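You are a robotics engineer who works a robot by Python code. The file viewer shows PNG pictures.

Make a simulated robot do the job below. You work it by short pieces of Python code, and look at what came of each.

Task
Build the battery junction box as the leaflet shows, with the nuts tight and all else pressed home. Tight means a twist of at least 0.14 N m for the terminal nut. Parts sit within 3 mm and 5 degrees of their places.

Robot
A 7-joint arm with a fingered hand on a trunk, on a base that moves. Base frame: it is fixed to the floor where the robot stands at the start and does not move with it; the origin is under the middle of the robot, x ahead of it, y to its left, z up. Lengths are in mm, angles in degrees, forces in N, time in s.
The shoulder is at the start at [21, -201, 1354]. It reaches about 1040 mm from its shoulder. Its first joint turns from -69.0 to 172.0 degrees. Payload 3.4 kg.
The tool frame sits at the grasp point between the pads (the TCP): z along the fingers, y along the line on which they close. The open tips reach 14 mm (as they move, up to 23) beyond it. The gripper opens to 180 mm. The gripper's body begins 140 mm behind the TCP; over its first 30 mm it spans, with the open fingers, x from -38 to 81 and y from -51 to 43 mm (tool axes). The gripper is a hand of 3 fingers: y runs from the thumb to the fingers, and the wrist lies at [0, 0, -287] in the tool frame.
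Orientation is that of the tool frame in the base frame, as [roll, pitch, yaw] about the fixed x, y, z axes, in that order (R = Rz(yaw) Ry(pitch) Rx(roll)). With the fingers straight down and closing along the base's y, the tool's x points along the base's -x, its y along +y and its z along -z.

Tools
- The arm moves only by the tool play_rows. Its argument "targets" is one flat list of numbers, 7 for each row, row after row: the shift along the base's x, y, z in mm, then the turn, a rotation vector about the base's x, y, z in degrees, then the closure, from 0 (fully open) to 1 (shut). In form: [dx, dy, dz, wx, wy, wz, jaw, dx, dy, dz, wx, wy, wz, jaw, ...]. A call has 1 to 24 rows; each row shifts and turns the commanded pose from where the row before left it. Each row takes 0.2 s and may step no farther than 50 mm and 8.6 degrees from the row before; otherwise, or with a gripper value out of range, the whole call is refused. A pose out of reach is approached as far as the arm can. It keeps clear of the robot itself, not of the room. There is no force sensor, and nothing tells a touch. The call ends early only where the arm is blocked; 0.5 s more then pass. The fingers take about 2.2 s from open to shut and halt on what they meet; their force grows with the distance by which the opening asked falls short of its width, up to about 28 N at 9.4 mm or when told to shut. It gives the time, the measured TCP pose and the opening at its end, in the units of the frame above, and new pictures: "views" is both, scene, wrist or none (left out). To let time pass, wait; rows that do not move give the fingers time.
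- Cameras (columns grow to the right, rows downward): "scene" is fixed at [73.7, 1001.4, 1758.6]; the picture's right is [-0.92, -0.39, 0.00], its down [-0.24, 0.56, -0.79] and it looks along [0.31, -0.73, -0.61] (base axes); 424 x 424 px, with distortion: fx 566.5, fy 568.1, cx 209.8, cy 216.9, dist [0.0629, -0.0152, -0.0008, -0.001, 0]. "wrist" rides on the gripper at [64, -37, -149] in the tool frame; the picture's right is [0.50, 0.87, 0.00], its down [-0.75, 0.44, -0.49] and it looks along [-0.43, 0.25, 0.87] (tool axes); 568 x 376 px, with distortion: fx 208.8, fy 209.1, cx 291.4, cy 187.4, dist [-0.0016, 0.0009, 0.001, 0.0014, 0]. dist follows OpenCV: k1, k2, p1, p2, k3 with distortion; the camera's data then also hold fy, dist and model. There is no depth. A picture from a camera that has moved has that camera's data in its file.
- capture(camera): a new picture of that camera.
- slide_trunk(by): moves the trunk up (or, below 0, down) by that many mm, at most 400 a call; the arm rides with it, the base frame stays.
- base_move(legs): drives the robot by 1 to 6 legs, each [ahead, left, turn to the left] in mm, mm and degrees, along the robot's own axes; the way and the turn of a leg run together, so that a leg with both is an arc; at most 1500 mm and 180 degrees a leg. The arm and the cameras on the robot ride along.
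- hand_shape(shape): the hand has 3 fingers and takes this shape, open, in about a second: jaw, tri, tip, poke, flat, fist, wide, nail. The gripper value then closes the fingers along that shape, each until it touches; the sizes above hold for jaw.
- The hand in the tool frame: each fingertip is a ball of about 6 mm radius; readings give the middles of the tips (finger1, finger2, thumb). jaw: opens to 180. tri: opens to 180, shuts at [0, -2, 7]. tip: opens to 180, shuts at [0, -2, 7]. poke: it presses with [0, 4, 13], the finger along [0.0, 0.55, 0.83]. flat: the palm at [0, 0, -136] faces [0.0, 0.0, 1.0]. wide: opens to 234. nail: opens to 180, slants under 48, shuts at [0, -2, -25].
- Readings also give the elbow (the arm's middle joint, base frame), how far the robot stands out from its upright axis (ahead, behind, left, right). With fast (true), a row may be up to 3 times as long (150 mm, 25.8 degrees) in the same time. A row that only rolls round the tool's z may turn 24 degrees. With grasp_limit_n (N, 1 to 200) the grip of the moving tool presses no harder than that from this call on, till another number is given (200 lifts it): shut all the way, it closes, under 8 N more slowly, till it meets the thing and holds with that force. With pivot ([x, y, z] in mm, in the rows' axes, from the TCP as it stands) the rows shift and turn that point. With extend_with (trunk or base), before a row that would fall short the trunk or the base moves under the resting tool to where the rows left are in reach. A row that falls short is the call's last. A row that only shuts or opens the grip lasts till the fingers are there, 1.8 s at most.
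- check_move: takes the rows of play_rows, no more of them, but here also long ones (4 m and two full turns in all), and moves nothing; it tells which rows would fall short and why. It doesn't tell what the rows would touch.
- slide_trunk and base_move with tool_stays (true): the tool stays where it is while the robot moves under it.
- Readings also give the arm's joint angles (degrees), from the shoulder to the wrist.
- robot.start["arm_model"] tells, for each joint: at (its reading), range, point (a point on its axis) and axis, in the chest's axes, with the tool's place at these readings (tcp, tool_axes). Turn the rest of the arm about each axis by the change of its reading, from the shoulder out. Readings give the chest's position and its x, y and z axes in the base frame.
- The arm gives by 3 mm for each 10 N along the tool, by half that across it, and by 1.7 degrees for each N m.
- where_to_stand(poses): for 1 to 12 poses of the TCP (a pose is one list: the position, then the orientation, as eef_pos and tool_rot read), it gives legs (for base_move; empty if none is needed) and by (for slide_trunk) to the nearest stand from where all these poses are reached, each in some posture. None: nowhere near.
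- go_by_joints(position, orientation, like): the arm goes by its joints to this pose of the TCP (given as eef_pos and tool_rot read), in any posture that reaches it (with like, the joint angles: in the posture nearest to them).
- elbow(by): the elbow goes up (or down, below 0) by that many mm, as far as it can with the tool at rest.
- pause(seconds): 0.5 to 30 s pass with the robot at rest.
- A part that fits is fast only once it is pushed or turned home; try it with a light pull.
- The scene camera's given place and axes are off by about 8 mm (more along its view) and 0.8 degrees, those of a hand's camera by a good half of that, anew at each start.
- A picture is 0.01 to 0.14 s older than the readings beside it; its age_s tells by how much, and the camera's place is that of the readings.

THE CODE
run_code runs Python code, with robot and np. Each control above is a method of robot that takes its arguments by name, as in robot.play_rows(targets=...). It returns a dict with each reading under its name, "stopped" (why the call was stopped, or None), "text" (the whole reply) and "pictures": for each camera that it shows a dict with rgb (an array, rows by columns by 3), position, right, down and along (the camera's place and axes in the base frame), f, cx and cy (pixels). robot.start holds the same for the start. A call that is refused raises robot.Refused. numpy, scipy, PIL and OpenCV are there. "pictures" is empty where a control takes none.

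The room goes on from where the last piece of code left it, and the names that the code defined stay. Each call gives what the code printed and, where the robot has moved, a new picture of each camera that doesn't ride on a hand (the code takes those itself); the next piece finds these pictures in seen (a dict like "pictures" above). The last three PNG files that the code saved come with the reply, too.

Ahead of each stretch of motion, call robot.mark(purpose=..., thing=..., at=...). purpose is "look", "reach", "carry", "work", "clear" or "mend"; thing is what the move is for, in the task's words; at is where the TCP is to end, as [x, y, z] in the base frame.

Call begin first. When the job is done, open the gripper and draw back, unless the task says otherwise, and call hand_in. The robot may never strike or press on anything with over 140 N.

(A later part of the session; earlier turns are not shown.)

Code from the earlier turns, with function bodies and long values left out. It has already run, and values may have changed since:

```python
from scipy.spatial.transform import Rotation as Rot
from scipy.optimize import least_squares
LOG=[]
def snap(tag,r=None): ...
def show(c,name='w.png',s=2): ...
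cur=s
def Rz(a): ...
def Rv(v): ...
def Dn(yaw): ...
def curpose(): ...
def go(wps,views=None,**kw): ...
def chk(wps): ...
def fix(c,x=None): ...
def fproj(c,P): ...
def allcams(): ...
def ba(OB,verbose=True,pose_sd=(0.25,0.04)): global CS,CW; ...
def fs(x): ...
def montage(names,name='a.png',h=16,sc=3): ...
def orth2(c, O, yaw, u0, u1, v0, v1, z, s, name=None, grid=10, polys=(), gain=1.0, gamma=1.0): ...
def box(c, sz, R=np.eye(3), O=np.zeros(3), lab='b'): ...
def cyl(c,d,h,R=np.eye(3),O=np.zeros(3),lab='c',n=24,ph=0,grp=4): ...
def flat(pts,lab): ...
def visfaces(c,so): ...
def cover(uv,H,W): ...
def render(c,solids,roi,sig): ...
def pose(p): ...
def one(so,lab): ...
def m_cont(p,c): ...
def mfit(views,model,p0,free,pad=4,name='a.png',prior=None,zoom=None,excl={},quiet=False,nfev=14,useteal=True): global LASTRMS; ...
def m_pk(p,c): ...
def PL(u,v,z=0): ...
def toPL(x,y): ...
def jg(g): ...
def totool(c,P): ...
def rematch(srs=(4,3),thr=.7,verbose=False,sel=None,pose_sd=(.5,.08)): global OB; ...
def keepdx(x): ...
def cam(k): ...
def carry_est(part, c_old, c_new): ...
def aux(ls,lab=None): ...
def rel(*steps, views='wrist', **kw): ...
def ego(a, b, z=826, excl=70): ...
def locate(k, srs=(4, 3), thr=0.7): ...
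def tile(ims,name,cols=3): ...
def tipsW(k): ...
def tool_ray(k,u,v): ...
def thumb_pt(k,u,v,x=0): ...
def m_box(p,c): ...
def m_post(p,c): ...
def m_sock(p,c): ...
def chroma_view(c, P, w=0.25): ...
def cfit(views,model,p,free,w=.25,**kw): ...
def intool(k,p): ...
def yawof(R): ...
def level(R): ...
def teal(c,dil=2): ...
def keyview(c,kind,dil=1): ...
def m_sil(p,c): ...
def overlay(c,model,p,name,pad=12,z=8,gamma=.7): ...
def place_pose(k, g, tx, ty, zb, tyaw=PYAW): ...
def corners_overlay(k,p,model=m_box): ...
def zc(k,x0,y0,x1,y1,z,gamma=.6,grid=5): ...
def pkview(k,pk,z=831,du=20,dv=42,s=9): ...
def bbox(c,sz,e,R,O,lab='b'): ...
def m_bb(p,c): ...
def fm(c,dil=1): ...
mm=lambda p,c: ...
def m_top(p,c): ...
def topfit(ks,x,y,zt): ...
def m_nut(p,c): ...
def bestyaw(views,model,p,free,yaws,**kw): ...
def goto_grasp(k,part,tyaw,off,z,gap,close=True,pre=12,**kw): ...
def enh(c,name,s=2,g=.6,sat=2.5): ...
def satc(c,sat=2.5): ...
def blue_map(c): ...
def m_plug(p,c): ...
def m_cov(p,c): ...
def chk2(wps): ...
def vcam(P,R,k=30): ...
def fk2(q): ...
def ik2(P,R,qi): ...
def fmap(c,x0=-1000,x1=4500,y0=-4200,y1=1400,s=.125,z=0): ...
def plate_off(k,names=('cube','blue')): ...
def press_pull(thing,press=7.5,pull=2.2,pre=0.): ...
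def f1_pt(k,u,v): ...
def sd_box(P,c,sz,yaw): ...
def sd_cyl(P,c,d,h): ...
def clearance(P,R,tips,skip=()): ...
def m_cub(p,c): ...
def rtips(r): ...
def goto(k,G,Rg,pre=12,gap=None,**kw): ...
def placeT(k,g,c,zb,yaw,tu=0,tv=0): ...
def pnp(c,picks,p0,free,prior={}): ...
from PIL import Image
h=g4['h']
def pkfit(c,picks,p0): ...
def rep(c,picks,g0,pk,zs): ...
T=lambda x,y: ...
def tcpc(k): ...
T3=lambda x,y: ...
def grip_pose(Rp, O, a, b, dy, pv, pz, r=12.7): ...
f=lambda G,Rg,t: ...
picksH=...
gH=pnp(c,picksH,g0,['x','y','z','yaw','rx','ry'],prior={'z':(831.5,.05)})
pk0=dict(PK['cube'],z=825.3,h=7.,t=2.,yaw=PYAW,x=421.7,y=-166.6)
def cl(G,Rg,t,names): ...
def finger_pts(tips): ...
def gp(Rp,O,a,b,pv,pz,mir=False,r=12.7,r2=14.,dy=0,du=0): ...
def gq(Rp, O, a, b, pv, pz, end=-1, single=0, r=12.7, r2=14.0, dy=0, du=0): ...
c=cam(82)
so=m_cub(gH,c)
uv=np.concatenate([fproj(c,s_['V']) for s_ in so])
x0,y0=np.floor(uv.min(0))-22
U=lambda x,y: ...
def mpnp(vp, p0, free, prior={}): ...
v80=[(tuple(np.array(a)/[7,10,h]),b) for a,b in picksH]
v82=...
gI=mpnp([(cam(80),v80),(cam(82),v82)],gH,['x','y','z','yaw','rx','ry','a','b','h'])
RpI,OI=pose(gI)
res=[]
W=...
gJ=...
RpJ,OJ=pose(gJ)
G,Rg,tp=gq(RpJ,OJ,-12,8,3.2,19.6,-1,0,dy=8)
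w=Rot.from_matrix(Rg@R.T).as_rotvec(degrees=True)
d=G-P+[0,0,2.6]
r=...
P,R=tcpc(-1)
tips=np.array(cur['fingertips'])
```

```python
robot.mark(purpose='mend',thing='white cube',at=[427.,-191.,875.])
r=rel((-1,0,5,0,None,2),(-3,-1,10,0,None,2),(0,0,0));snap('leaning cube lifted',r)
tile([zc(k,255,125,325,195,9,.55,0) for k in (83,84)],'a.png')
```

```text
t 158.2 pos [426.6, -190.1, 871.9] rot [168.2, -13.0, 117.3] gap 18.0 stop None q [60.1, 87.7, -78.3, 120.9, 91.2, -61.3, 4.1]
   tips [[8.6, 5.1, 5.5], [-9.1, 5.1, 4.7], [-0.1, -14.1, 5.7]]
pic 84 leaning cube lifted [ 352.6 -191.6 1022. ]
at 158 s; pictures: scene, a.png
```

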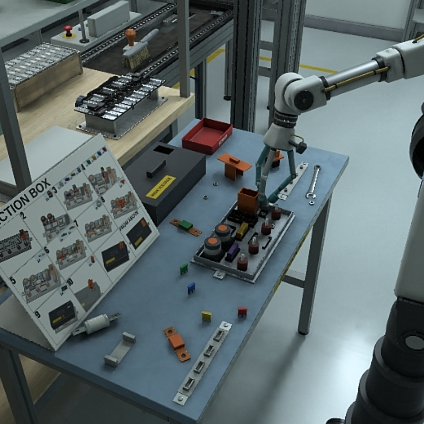

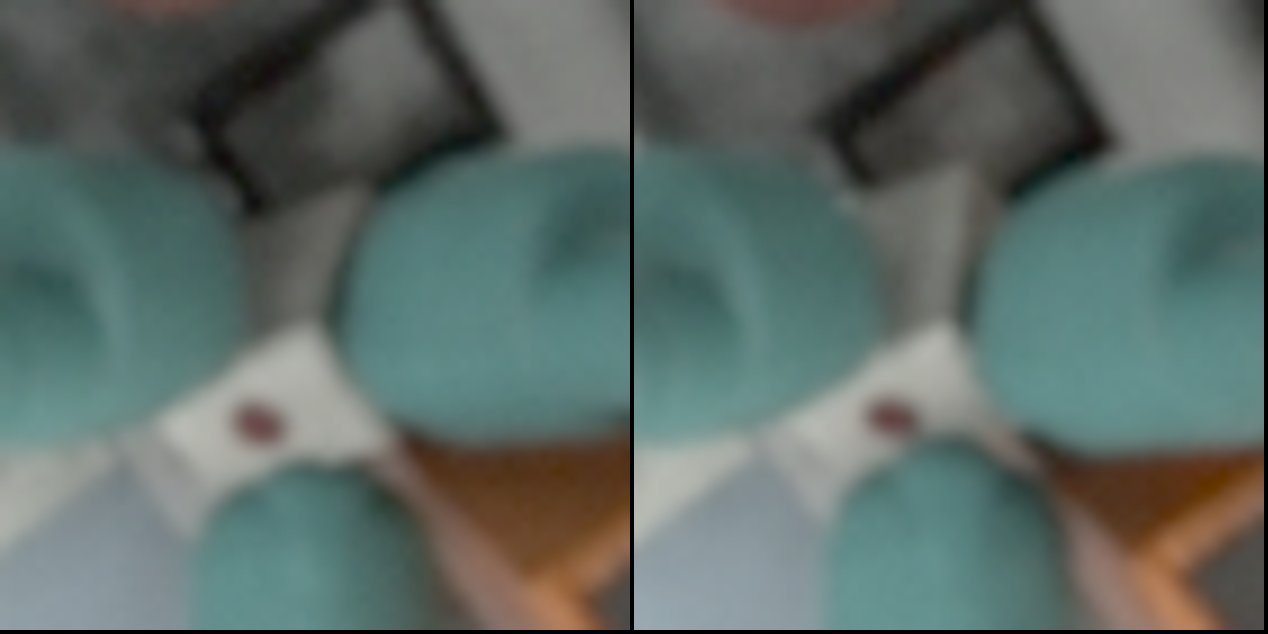

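```python
locate(84);c=cam(84);zc(84,264,136,310,186,18,.55,2).save('a.png')
U=lambda x,y:((x-634)/9+254.5,y/9+124.5)
v84=[((-1,1,1),U(945,320)),((1,1,1),U(1025,455)),((-1,-1,1),U(783,432)),((-1,1,0),U(968,172)),((0,0,1),U(892,418))]
P,R=tcpc(84);tips=np.array(cur['fingertips'])
for z0 in (842,845,848):
    gK=pnp(c,[(tuple(np.array(a)*[7,10,22.3]),b) for a,b in v84],dict(gJ,z=z0),['x','y','z','yaw','rx','ry'],prior={'z':(z0,.05)});Rp,O=pose(gK);print(((tips@R.T+P-O)@Rp).round(1).tolist())
    if z0==845: overlay(c,m_cub,gK,'b.png',pad=12,z=12,gamma=.55)
```

```text
locate 84 [0.61, -0.6, 0.89, 0.04, -0.1, 0.12] hole2:0.7 nut2:0.4 nut3:0.6 nut1:0.2 pk3:0.5 pc0:0.4 pc1:0.1 pc3:0.6 pc5:1.8 pc8:0.3 pc9:0.5 orB2:0.4
{'x': 426.16, 'y': -179.35, 'z': 842.0, 'yaw': 3.86, 'rx': 32.65, 'ry': 3.69} res [-0.5  1.3  1.  -2.2 -1.7 -1.3  0.3  0.9  0.9  1.1]
[[-0.3, 16.8, 21.5], [6.4, 1.6, 27.8], [-14.4, 1.2, 23.3]]
{'x': 425.12, 'y': -179.48, 'z': 845.0, 'yaw': 4.09, 'rx': 32.57, 'ry': 2.85} res [-0.5  1.2  1.3 -2.  -2.  -1.1  0.4  0.7  0.9  1.3]
[[1.3, 15.2, 19.0], [7.9, -0.0, 25.2], [-12.9, -0.3, 21.0]]
{'x': 424.08, 'y': -179.61, 'z': 848.0, 'yaw': 4.34, 'rx': 32.49, 'ry': 1.96} res [-0.6  1.   1.5 -1.9 -2.3 -0.9  0.6  0.5  0.8  1.4]
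[[2.8, 13.6, 16.5], [9.3, -1.7, 22.6], [-11.5, -1.8, 18.6]]
at 158 s; pictures: a.png, b.png
```

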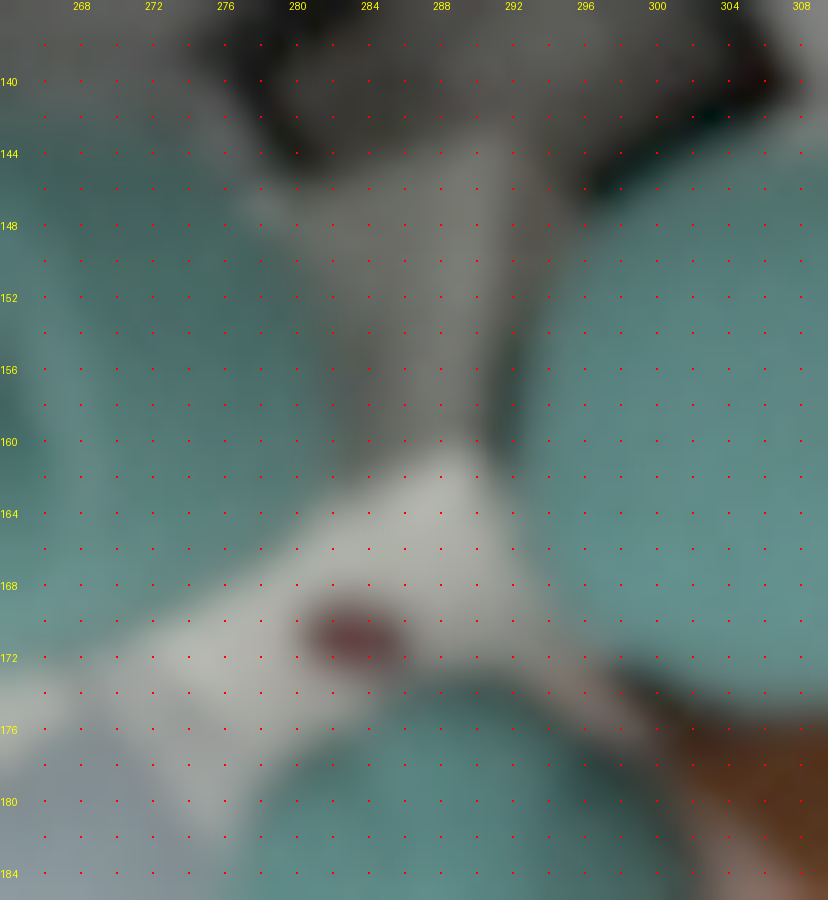

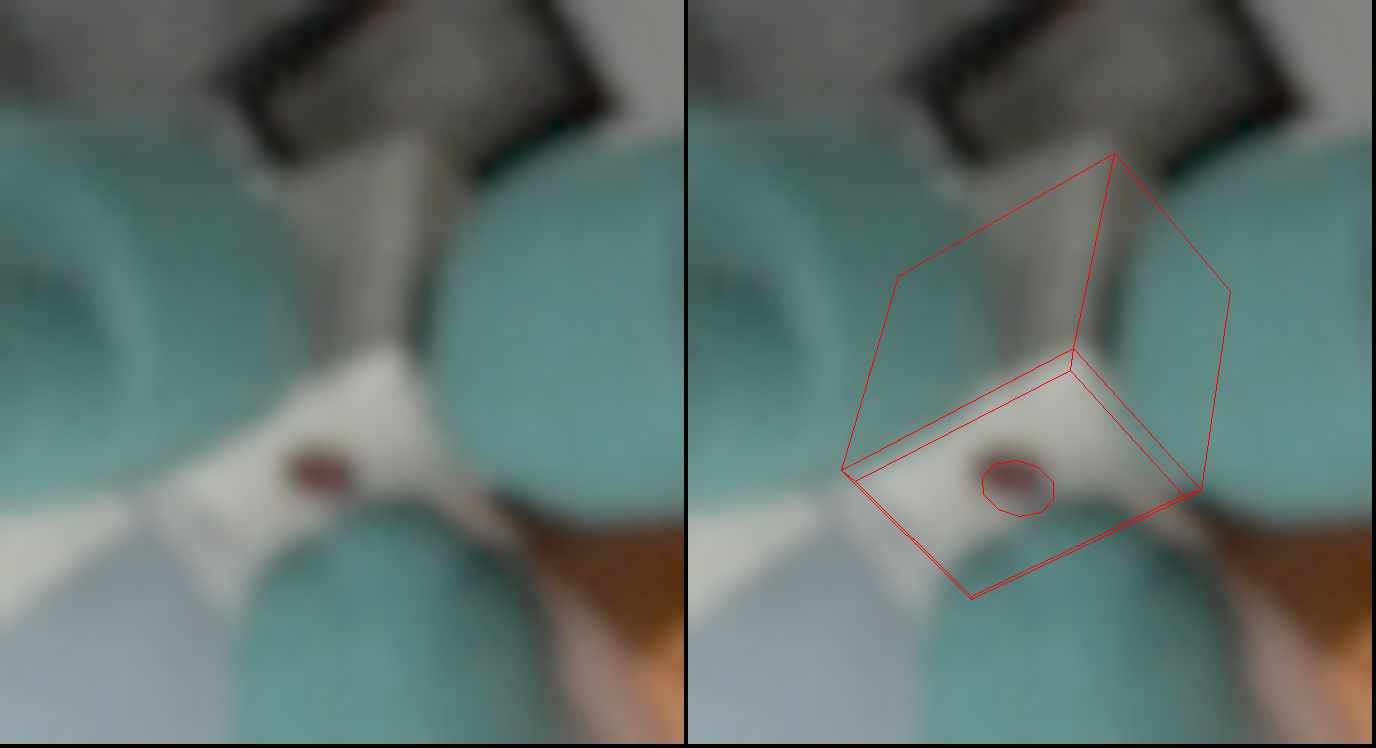

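```python
def lpnp(c,pts,lines,p0,free,prior={},quiet=False):
    # pts: (unit point, pixel); lines: (unit point A, unit point B, pixel on that edge)
    def f(x):
        p=dict(p0,**dict(zip(free,x)));R_,O=pose(p);S_=np.array([p['a']/2,p['b']/2,p['h']]);pr=lambda a:fproj(c,(np.array([a],float)*S_)@R_.T+O)[0]
        e=[pr(a)-b for a,b in pts];l=[]
        for a,b,q in lines: A,B=pr(a),pr(b);t=(B-A)/np.linalg.norm(B-A);l.append(t[0]*(q[1]-A[1])-t[1]*(q[0]-A[0]))
        return np.r_[np.ravel(e)/.4,np.array(l)/.4,[(p[k]-v[0])/v[1] for k,v in prior.items()]]
    r=least_squares(f,[p0.get(k,0) for k in free]);p=dict(p0,**dict(zip(free,map(float,r.x))))
    if not quiet: print({k:round(p[k],2) for k in free},'res',np.round(r.fun*.4,1))
    return p
pts=[((-1,1,1),(289.0,160.3)),((-1,1,0),(291.5,142.8)),((0,0,1),(283.2,171.0))]
lines=[((-1,1,1),(-1,-1,1),(282.0,163.4)),((-1,1,0),(-1,-1,0),(281.0,145.6)),((-1,1,1),(1,1,1),(292.5,167.0))]
for z0 in (844,847,850):
    gK=lpnp(c,pts,lines,dict(gJ,z=z0),['x','y','z','yaw','rx','ry'],prior={'z':(z0,.05)});Rp,O=pose(gK);print(((tips@R.T+P-O)@Rp).round(1).tolist())
    if z0==847: overlay(c,m_cub,gK,'b.png',pad=12,z=12,gamma=.55)
```

```text
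{'x': 421.79, 'y': -179.54, 'z': 844.0, 'yaw': -3.12, 'rx': 32.1, 'ry': 12.3} res [-0.   0.7 -0.1 -0.5 -0.7 -0.4  0.   0.7  0.7  0. ]
[[0.4, 16.2, 20.2], [8.6, 2.2, 27.2], [-11.5, -1.2, 21.2]]
{'x': 420.77, 'y': -179.9, 'z': 847.0, 'yaw': -3.15, 'rx': 31.65, 'ry': 11.55} res [ 0.   0.6 -0.1 -0.6 -0.8 -0.2 -0.   0.7  0.8 -0. ]
[[2.2, 14.9, 17.8], [10.5, 0.8, 24.6], [-9.7, -2.5, 18.8]]
{'x': 419.76, 'y': -180.26, 'z': 850.0, 'yaw': -3.19, 'rx': 31.2, 'ry': 10.81} res [ 0.   0.5 -0.  -0.7 -0.9  0.1 -0.   0.7  0.8 -0. ]
[[4.0, 13.6, 15.3], [12.3, -0.6, 21.9], [-7.9, -3.8, 16.3]]
at 158 s; pictures: b.png
```

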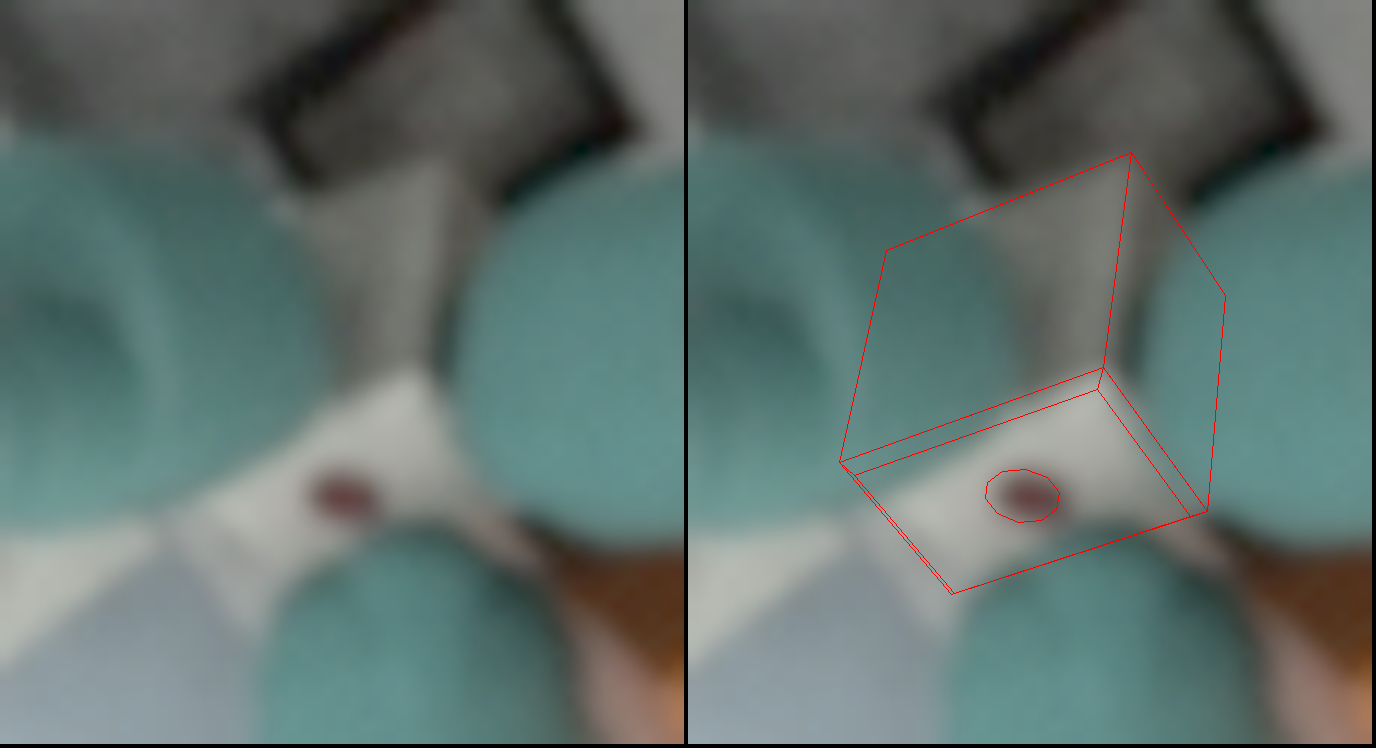

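```python
gK=lpnp(c,pts,lines,dict(gJ,z=846),['x','y','z','yaw','rx','ry'],prior={'z':(846,.05)},quiet=True);gK['ry']+=2
SP=np.array([448.,-272.,0]);G,Rg=placeT(84,gK,SP,821.0,0);print(G,Rot.from_matrix(Rg).as_euler('xyz',degrees=True))
w=Rot.from_matrix(Rg@R.T).as_rotvec(degrees=True);off=np.array(cur['eef_pos'])-P
wps=[(P+off+[0,-12,14],Rv(w*.2)@R,None),(G+off+[-8,12,32],Rv(w*.85)@R,None,25),(G+off+[0,0,6],Rg,None,30),(G+off,None,None)]
chk(wps);print(cl(G,Rg,rtips(24),['socket','wR']))
robot.mark(purpose='mend',thing='white cube',at=[float(v) for v in G])
r=go(wps+[(G+off,None,None)],views='wrist',grasp_limit_n=4);snap('cube on table',r);locate(-1)
gL=carry_est(gK,cam(84),cam(-1));print({k:round(float(v),1) for k,v in gL.items()})
overlay(cam(-1),m_cub,gL,'a.png',pad=18,z=10,gamma=.55)
```

```text
[ 447.4 -265.   847.2] [172.4  21.4 117.9]
6 every row is in reach
fingertips at the last pose, as now bent (base frame): [[450.0, -258.0, 841.0], [457.0, -272.0, 847.0], [437.0, -274.0, 841.0]]
[5.6, 24.8]
t 159.9 pos [445.5, -266.1, 848.2] rot [172.3, 21.2, 117.9] gap 9.1 stop None q [51.2, 85.3, -84.3, 128.7, 40.3, -68.7, 29.1]
   tips [[9.3, 5.2, 6.9], [-8.7, 4.9, 7.7], [0.0, -11.9, 6.8]]
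pic 85 cube on table [ 343.9 -193.6  957.8]
locate 85 [0.2, -0.24, -0.14, 0.03, -0.01, 0.05] tabR:0.4 stripb:1.0
{'x': 446.2, 'y': -272.4, 'z': 820.9, 'yaw': -2.7, 'a': 14.0, 'b': 20.0, 'h': 22.3, 'e': 0.8, 'rx': 0.2, 'ry': 0.1}
at 160 s; pictures: scene, a.png
```

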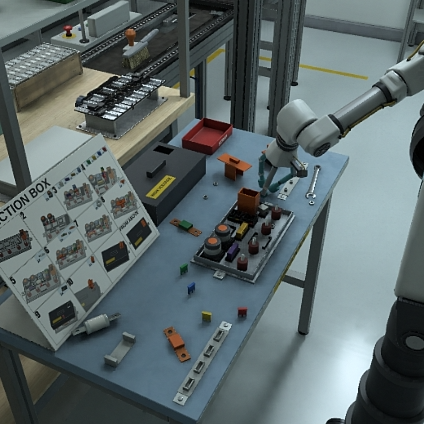

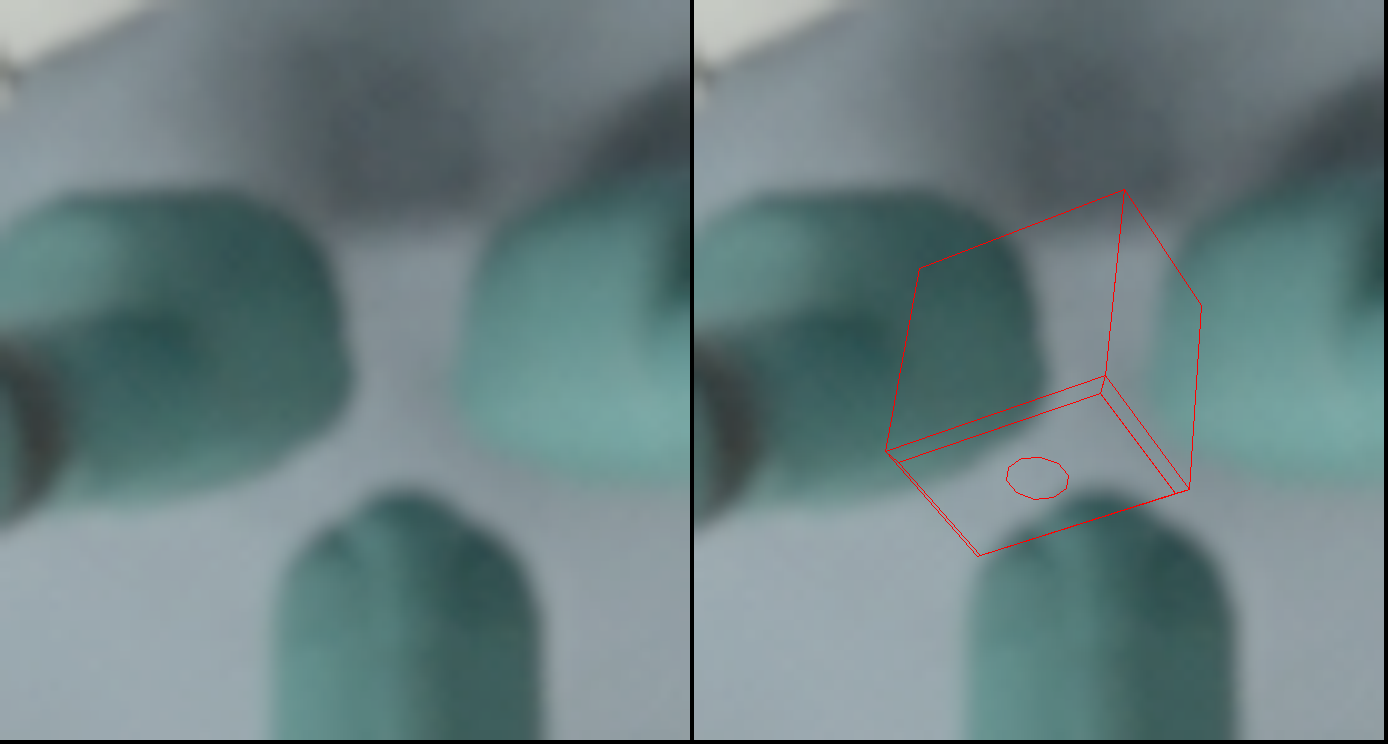

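```python
show(LOG[85],'w.png')
zc(seen['scene'],200,130,340,270,7,.7,0).save('b.png')
```

```text
at 160 s; pictures: w.png, b.png
```

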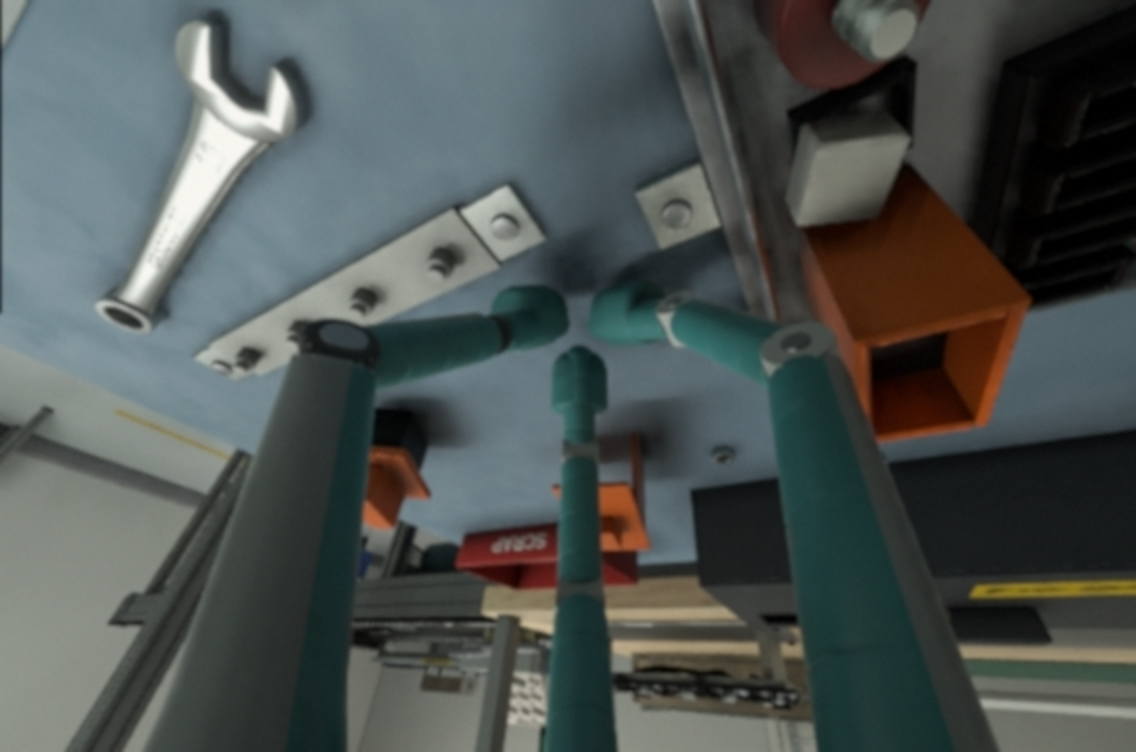

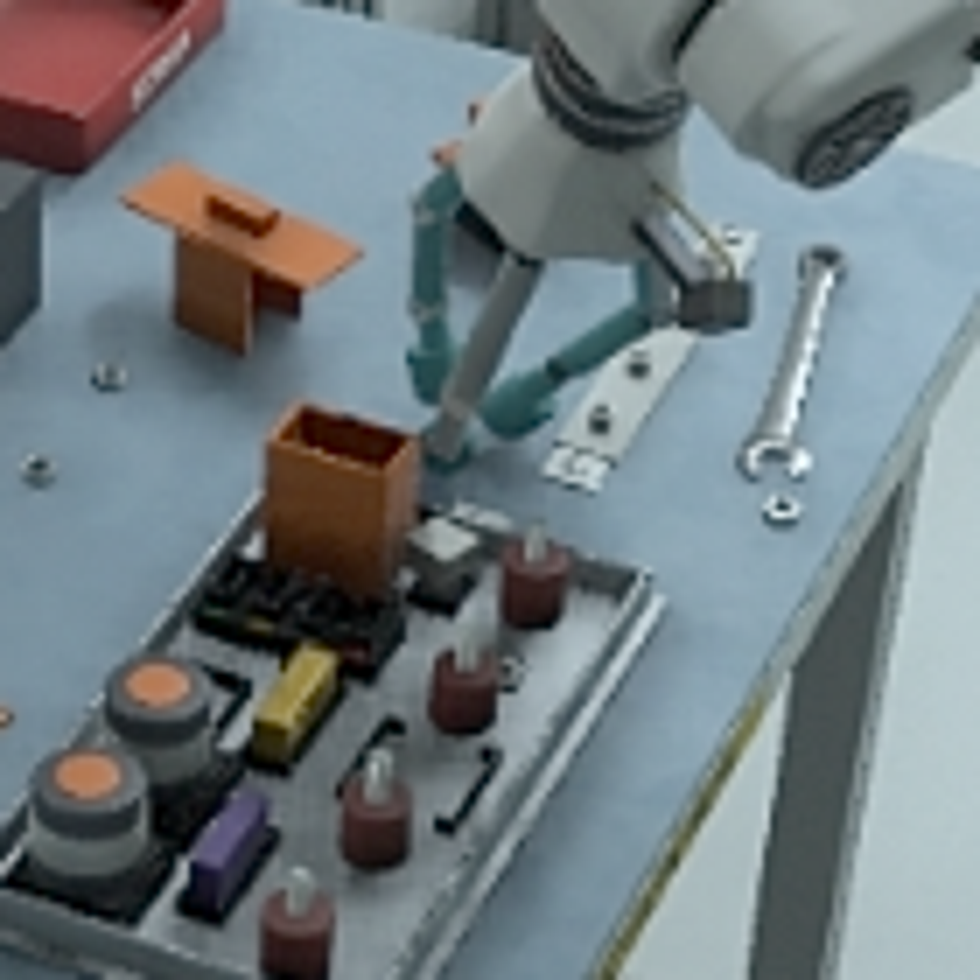

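```python
zc(85,380,20,470,125,10,.55,5).save('a.png')
zc(seen['scene'],250,195,280,222,30,.7,0).save('b.png')
```

```text
at 160 s; pictures: a.png, b.png
```

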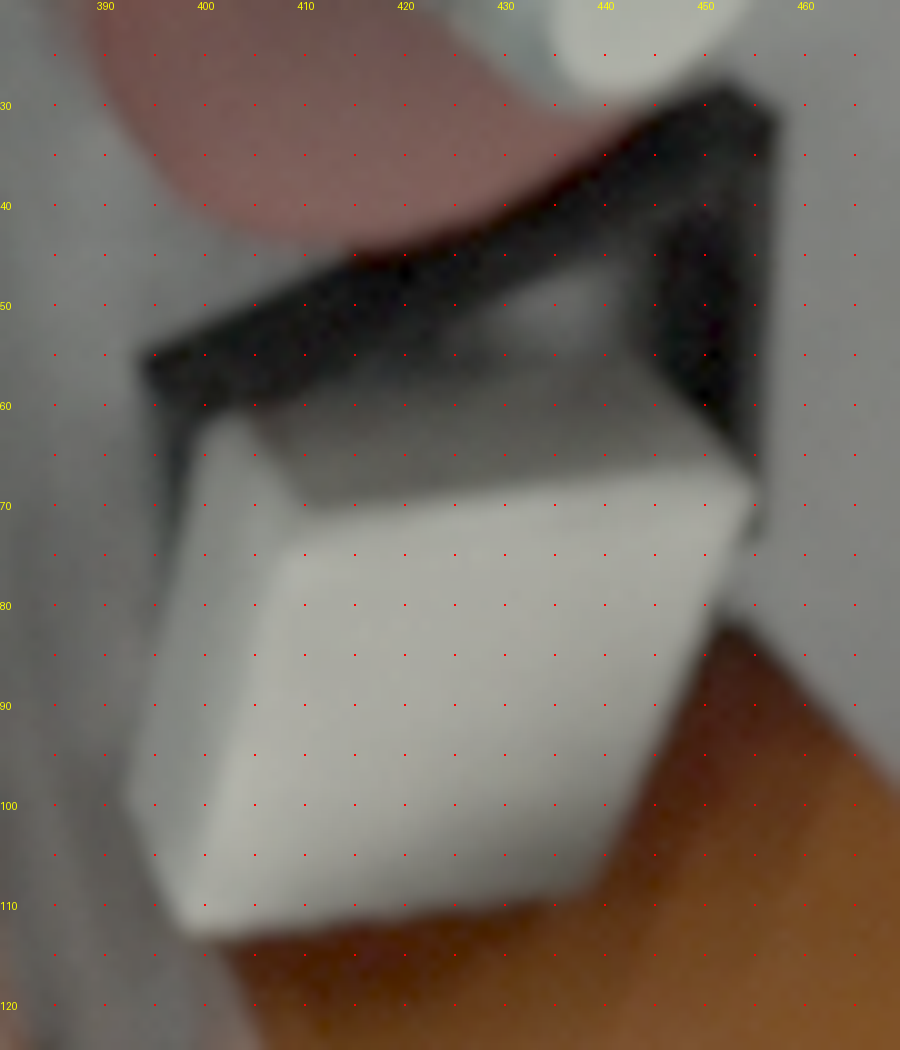

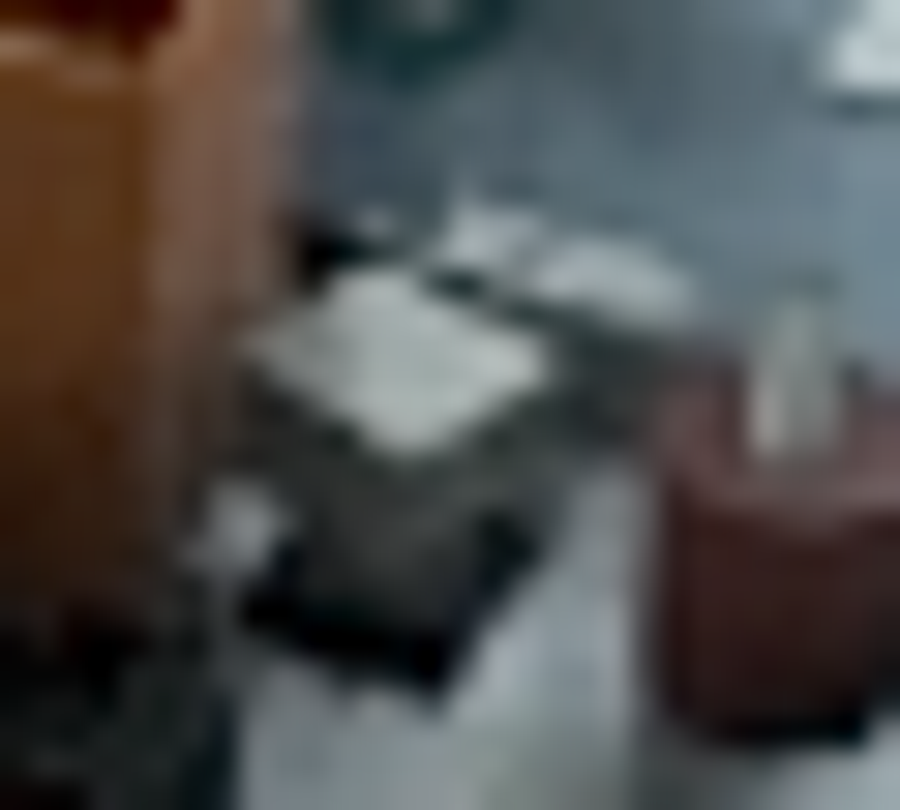

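```python
c=cam(85)
def pose(p):
    R_=Rz(p['yaw'])@Rv([p.get('rx',0),p.get('ry',0),0])
    return R_,np.array([p['x'],p['y'],p['z']])
v85=[((-1,1,0),(455.3,66.3)),((-1,-1,0),(407.5,71.5)),((-1,-1,1),(397.5,114.3)),((-1,1,1),(439.3,109.3)),((1,-1,0),(399.0,60.8)),((1,-1,1),(391.3,99.5)),((1,1,0),(442.5,53.8))]
pk5=mfit([c],m_pk,dict(pk0,a=16,b=22,t=2,h=8),['x','y'],name='b.png',pad=3,useteal=False,excl={0:[[(397,59),(444,52),(458,66),(440,112),(390,116)],[(380,20),(452,20),(440,35),(415,46),(395,45)]]})
g0=dict(gJ,x=414,y=-168,z=840,yaw=-15,rx=0,ry=88)
gM=mpnp([(c,v85)],g0,['x','y','z','yaw','rx','ry','b','h'])
RpM,OM=pose(gM);print([(RpM@[a*7,b*gM['b']/2,cc*gM['h']]+OM).round(1).tolist() for a in (-1,1) for cc in (0,1) for b in (1,-1)])
for z0 in (839,841):
    g=mpnp([(c,v85)],g0,['x','y','z','yaw','rx','ry','a','b','h'],prior={'z':(z0,.05)});Rp,O=pose(g);print([(Rp@[a*g['a']/2,b*g['b']/2,cc*g['h']]+O).round(1).tolist() for a in (1,) for cc in (0,1) for b in (1,-1)])
overlay(c,m_cub,gM,'a.png',pad=12,z=9,gamma=.55);overlay(fix(seen['scene']),m_cub,gM,'c.png',pad=8,z=25,gamma=.7)
```

```text
x=421.58(0.07) y=-167.33(0.04) rms 6.19
{'x': 407.32, 'y': -172.59, 'z': 854.04, 'yaw': -20.35, 'rx': 1.73, 'ry': 87.01, 'b': 17.84, 'h': 18.84} res [ 0.4 -0.5 -0.3  0.7  0.3 -0.6 -0.3  0.3 -0.  -0.5  0.1  0.3 -0.1  0.3]
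[[410.2, -164.3, 861.2], [403.7, -180.9, 860.8], [427.7, -171.2, 862.2], [421.2, -187.8, 861.8], [411.0, -164.3, 847.2], [404.4, -180.9, 846.9], [428.5, -171.2, 848.2], [422.0, -187.8, 847.8]]
{'x': 416.03, 'y': -168.97, 'z': 839.0, 'yaw': -20.35, 'rx': 1.73, 'ry': 87.01, 'a': 16.08, 'b': 20.49, 'h': 21.64} res [ 0.4 -0.5 -0.3  0.7  0.3 -0.6 -0.3  0.3 -0.  -0.5  0.1  0.3 -0.1  0.3  0. ]
[[420.2, -159.4, 831.2], [412.7, -178.5, 830.8], [440.3, -167.4, 832.3], [432.8, -186.4, 831.9]]
{'x': 414.87, 'y': -169.45, 'z': 841.0, 'yaw': -20.35, 'rx': 1.73, 'ry': 87.01, 'a': 15.8, 'b': 20.14, 'h': 21.27} res [ 0.4 -0.5 -0.3  0.7  0.3 -0.6 -0.3  0.3 -0.  -0.5  0.1  0.3 -0.1  0.3 -0. ]
[[419.0, -160.1, 833.3], [411.6, -178.8, 832.9], [438.8, -167.9, 834.4], [431.4, -186.6, 834.0]]
at 160 s; pictures: b.png, a.png, c.png
```

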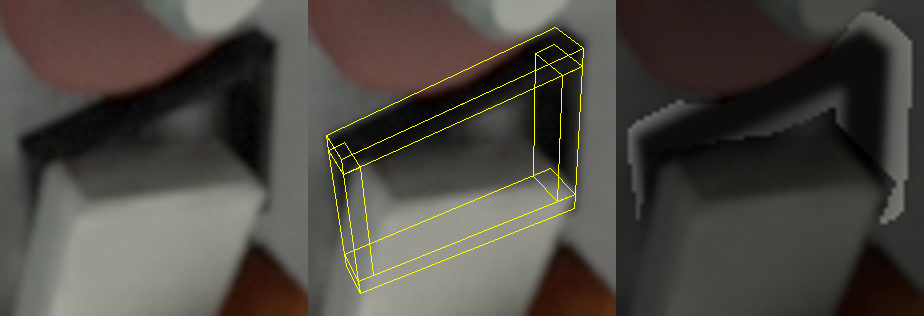

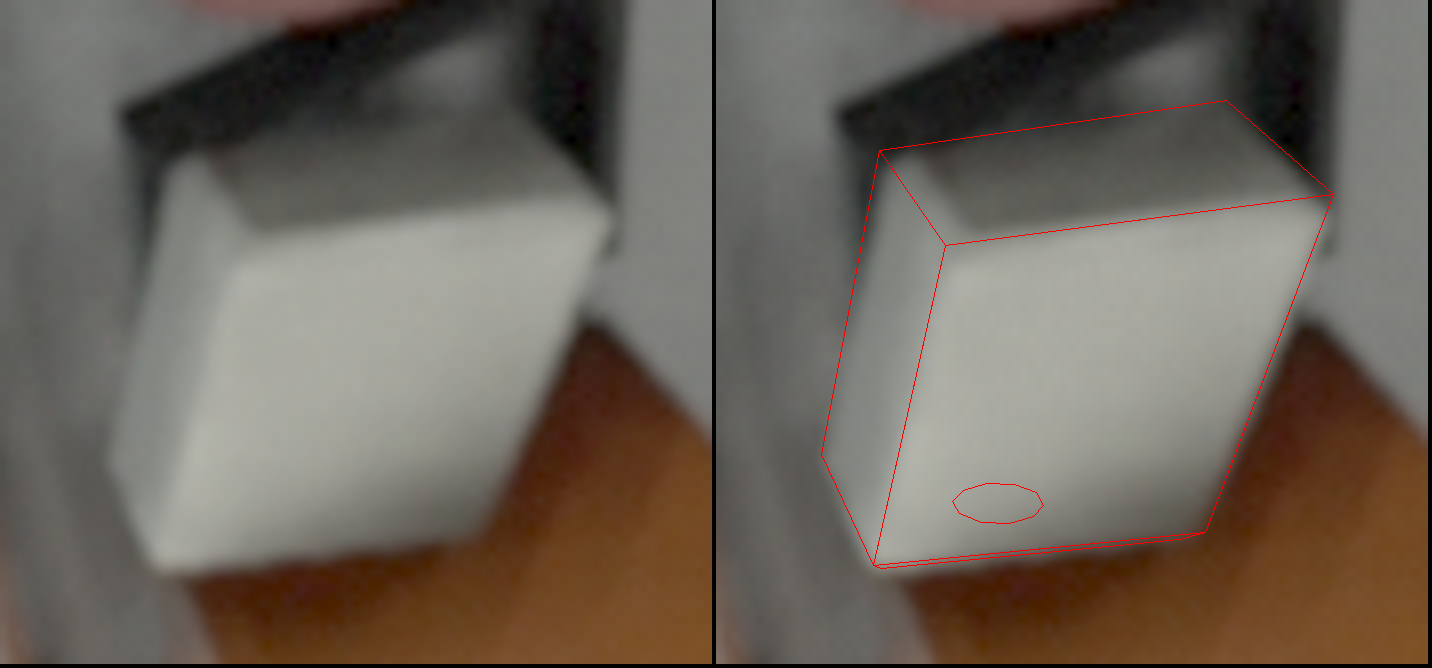

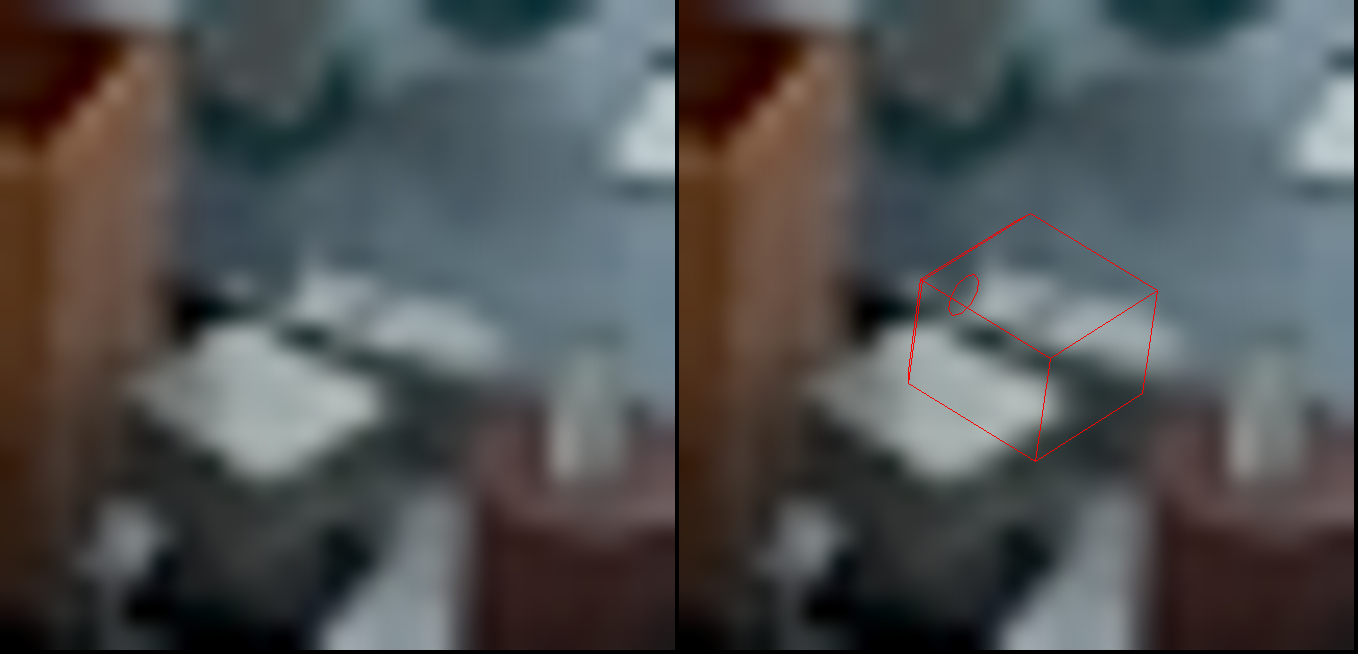

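```python
gM=mpnp([(cam(85),v85)],g0,['x','y','z','yaw','rx','ry','a','b','h'],prior={'z':(840.8,.05)});gM['a']=14.6
RpM,OM=pose(gM);CM=OM+RpM@[0,0,gM['h']/2];print(CM)
t6=rtips(6.3)
for x in (420,421.5,423):
    for ln in (0,6,10):
        print(x,ln,[cl(np.array([x,-173,860.]),Rv([0,-ln,0])@Dn(y),t6,['socket'])[0] for y in (220,210,200)],[cl(np.array([418,y_,860.]),Rv([-ln*.3,-ln,0])@Dn(y),t6,['socket'])[0] for y,y_ in ((180,-165),(160,-161),(140,-158))])
P,R=curpose();Rg=Rv([0,-7,0])@Dn(212)
robot.mark(purpose='mend',thing='white cube',at=[421.,-173.,862.])
wps=[((436,-262,895),Rv([-8,-8,0])@Dn(140),None),((415,-215,915),Rv([0,-7,0])@Dn(190),jg(8)),((413,-183,893),Rg,jg(8))];chk(wps)
r=go(wps+[((413,-183,893),None,None)],views='wrist');snap('over lying cube',r);locate(-1)
show(LOG[-1],'w.png');overlay(cam(-1),m_bb,gM,'a.png',pad=18,z=10,gamma=.55)
```

```text
{'x': 414.99, 'y': -169.4, 'z': 840.8, 'yaw': -20.35, 'rx': 1.73, 'ry': 87.01, 'a': 15.83, 'b': 20.17, 'h': 21.3} res [ 0.4 -0.5 -0.3  0.7  0.3 -0.6 -0.3  0.3 -0.  -0.5  0.1  0.3 -0.1  0.3  0. ]
[ 424.9 -173.3  841.4]
420 0 [-0.1, 2.2, -0.5] [-3.5, -6.5, -6.5]
420 6 [1.3, 3.6, 2.3] [-0.4, -3.1, -3.2]
420 10 [2.4, 4.6, 3.4] [1.8, -1.0, -1.1]
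421.5 0 [-1.6, 0.7, -1.9] [-3.5, -6.5, -6.5]
421.5 6 [-0.2, 2.1, 0.8] [-0.4, -3.1, -3.2]
421.5 10 [0.9, 3.1, 1.9] [1.8, -1.0, -1.1]
423 0 [-3.1, -0.7, -3.2] [-3.5, -6.5, -6.5]
423 6 [-1.7, 0.6, -0.7] [-0.4, -3.1, -3.2]
423 10 [-0.6, 1.6, 0.4] [1.8, -1.0, -1.1]
13 every row is in reach
fingertips at the last pose, as now bent (base frame): [[405.0, -182.0, 885.0], [421.0, -174.0, 887.0], [422.0, -193.0, 887.0]]
t 163.0 pos [414.8, -182.5, 892.8] rot [-176.3, 6.2, -147.5] gap 8.1 stop None q [56.3, 86.1, -74.9, 134.2, 68.6, -73.2, -71.2]
   tips [[9.3, 5.2, 6.9], [-8.7, 4.9, 7.7], [-0.3, -11.5, 6.9]]
pic 86 over lying cube [ 361.7 -246.6 1036.7]
locate 86 [-0.15, -0.88, -0.83, 0.01, -0.03, -0.05] tabR:0.1 hole2:0.4 nut3:0.3 stripb:0.4 bh1:0.4 pk1:0.6 lf0:0.3 fh1:0.1 pc0:0.3 pc1:0.4 pc2:0.4 pc3:0.4 pc5:0.4 stud1:0.6 stud2:0.7 orB2:0.1
at 163 s; pictures: scene, w.png, a.png
```

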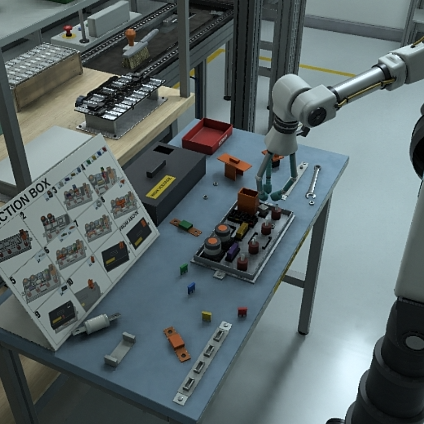

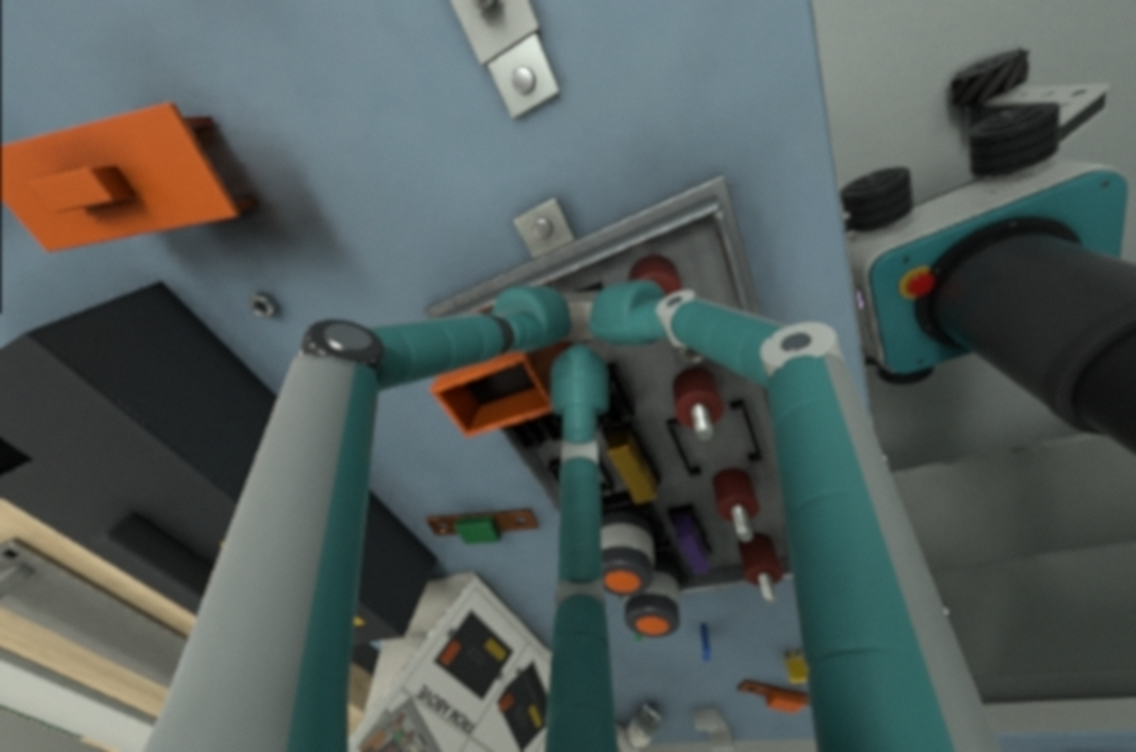

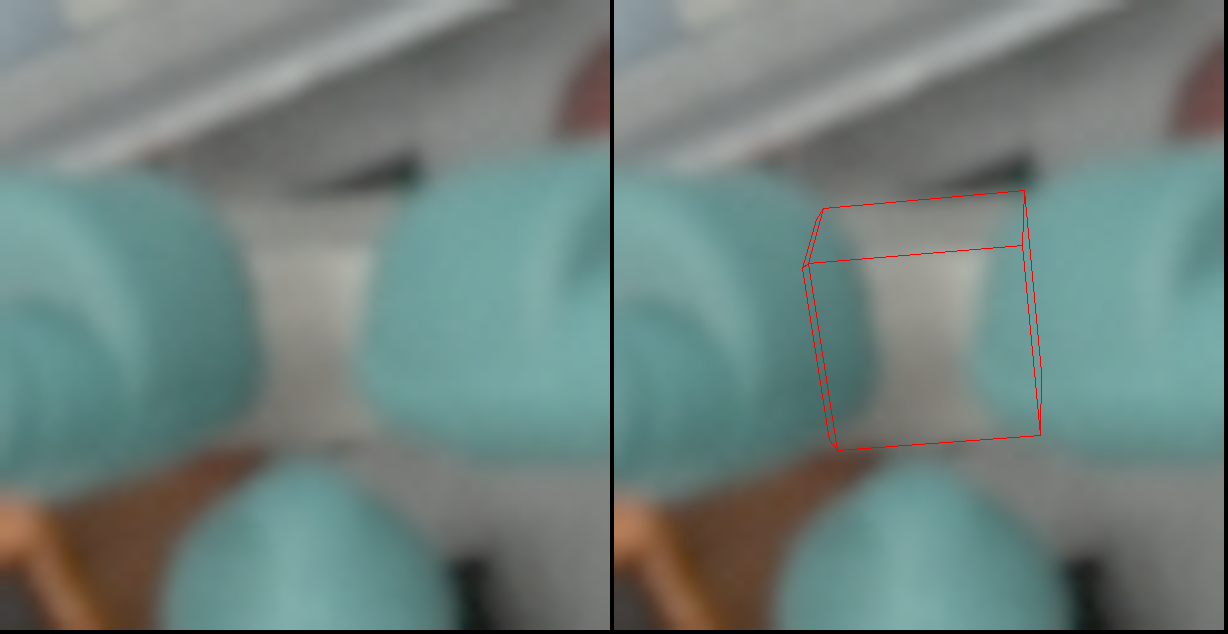

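```python
P,R=tcpc(86);off=np.array(cur['eef_pos'])-P;print(off)
def tipat(c3,Rg,depth=14.): return np.array(c3,float)-Rg[:,2]*depth
R1=Rv([0,-8,0])@Dn(211);A=tipat((421.8,-173.2,848.2),R1)
R2=Rv([-2,-10,0])@Dn(181);B=tipat((418.3,-165,846.0),R2)
robot.mark(purpose='mend',thing='white cube',at=[float(v) for v in B])
r=go([(A+off+[-2,-1,12],R1,1.0,20),(A+off+[0,0,2],None,None,6),(A+off-[0,0,2.2],None,None,2.2),(A+off-[0,0,2.2],None,None)],views='wrist',grasp_limit_n=5);snap('tips on cube',r);locate(-1);print(tcpc(-1)[0]-A)
overlay(cam(-1),m_bb,gM,'a.png',pad=18,z=10,gamma=.55)
```

```text
[ 0.7 -0.5 -0.3]
t 164.5 pos [421.2, -173.4, 862.9] rot [-175.7, 6.7, -149.0] gap 0.0 stop None q [53.3, 83.4, -76.8, 132.4, 63.1, -70.8, -67.5]
   tips [[3.8, 2.1, 6.4], [-5.8, 1.8, 7.7], [-0.1, -5.3, 7.0]]
pic 87 tips on cube [ 365.7 -238.5 1007.1]
locate 87 [1.2, -0.02, 0.07, 0.02, 0.01, 0.01] tabR:0.1 hole2:0.3 nut3:0.1 bh1:0.1 pk1:0.7 lf0:0.2 pc0:0.5 pc1:0.4 pc5:0.4 pc8:0.2 orB2:0.4
[ 1.2 -1.1  1.4]
at 165 s; pictures: scene, a.png
```

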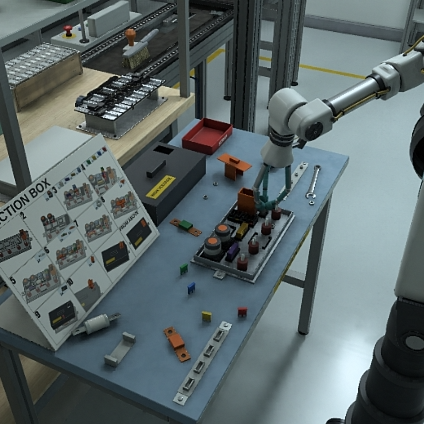

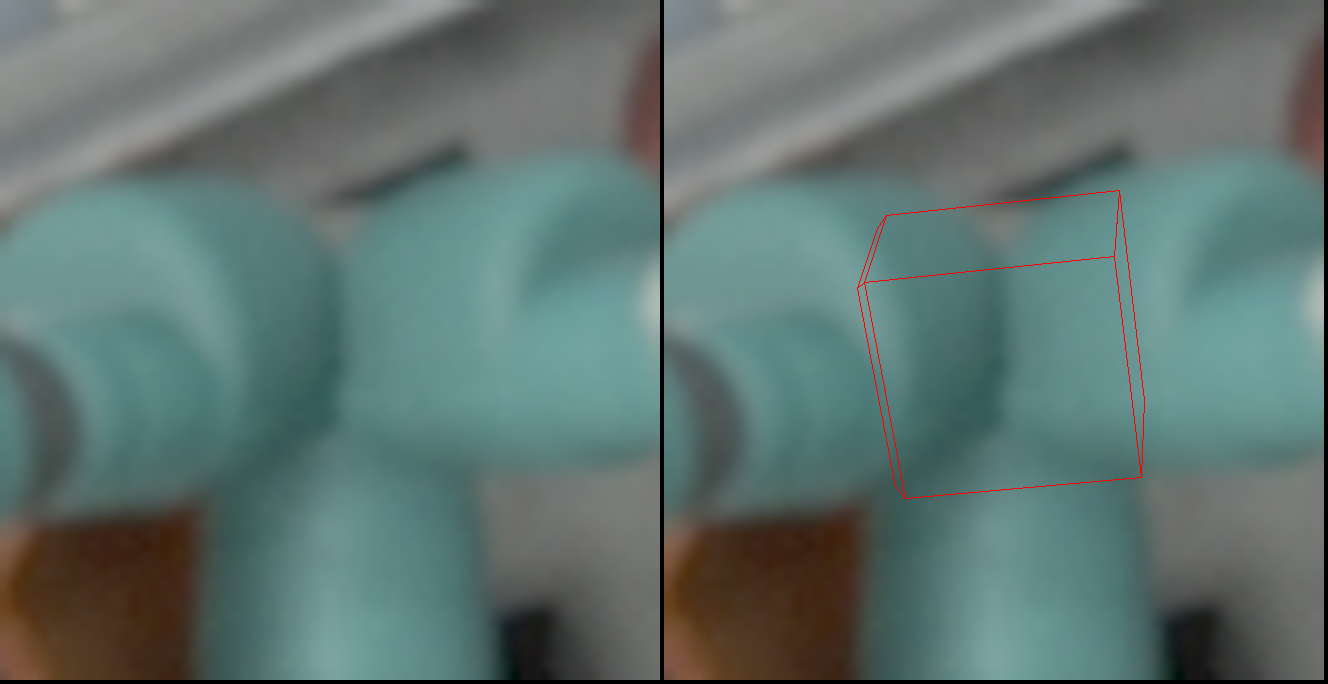

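```python
w=Rot.from_matrix(R2@R1.T).as_rotvec(degrees=True);d=B-A+[-1.4,1.4,2.2];print(d,w)
r=rel((0,0,1.4,0,None,1),(d[0],d[1],d[2],w,None,6),(0,0,0));snap('cube slid 1',r);locate(-1);print(tcpc(-1)[0]-B)
def moved(g,c3,dyaw):
    Rp,O=pose(g);C=O+Rp@[0,0,g['h']/2];O2=np.array([c3[0],c3[1],C[2]])+Rz(dyaw)@(O-C);return dict(g,x=O2[0],y=O2[1],z=O2[2],yaw=g['yaw']+dyaw)
overlay(cam(-1),m_bb,moved(gM,(420.6,-166),-30),'a.png',pad=22,z=10,gamma=.55)
```

```text
[-5.4 10.1 -0.1] [  2.7  -2.5 -29.8]
t 166.5 pos [414.4, -163.6, 861.6] rot [-177.8, 9.7, -179.1] gap 0.0 stop None q [50.3, 83.1, -76.1, 135.5, 57.4, -71.6, -32.9]
   tips [[5.2, 1.6, 6.8], [-3.7, 3.6, 6.6], [-0.1, -4.4, 6.2]]
pic 88 cube slid 1 [ 327.  -196.4  999.7]
locate 88 [0.54, -0.62, 0.77, 0.05, 0.11, -0.04] tabR:0.7 nut2:0.6 stripb:0.1 bh1:0.3 pk3:0.7 label2:0.3 lf0:0.2 pc2:0.3 pc3:2.5 pc8:1.1 pc9:1.0 stud1:0.8 stud2:1.3 cornerLN:0.5
[-1.5  1.1  0.8]
at 167 s; pictures: scene, a.png
```

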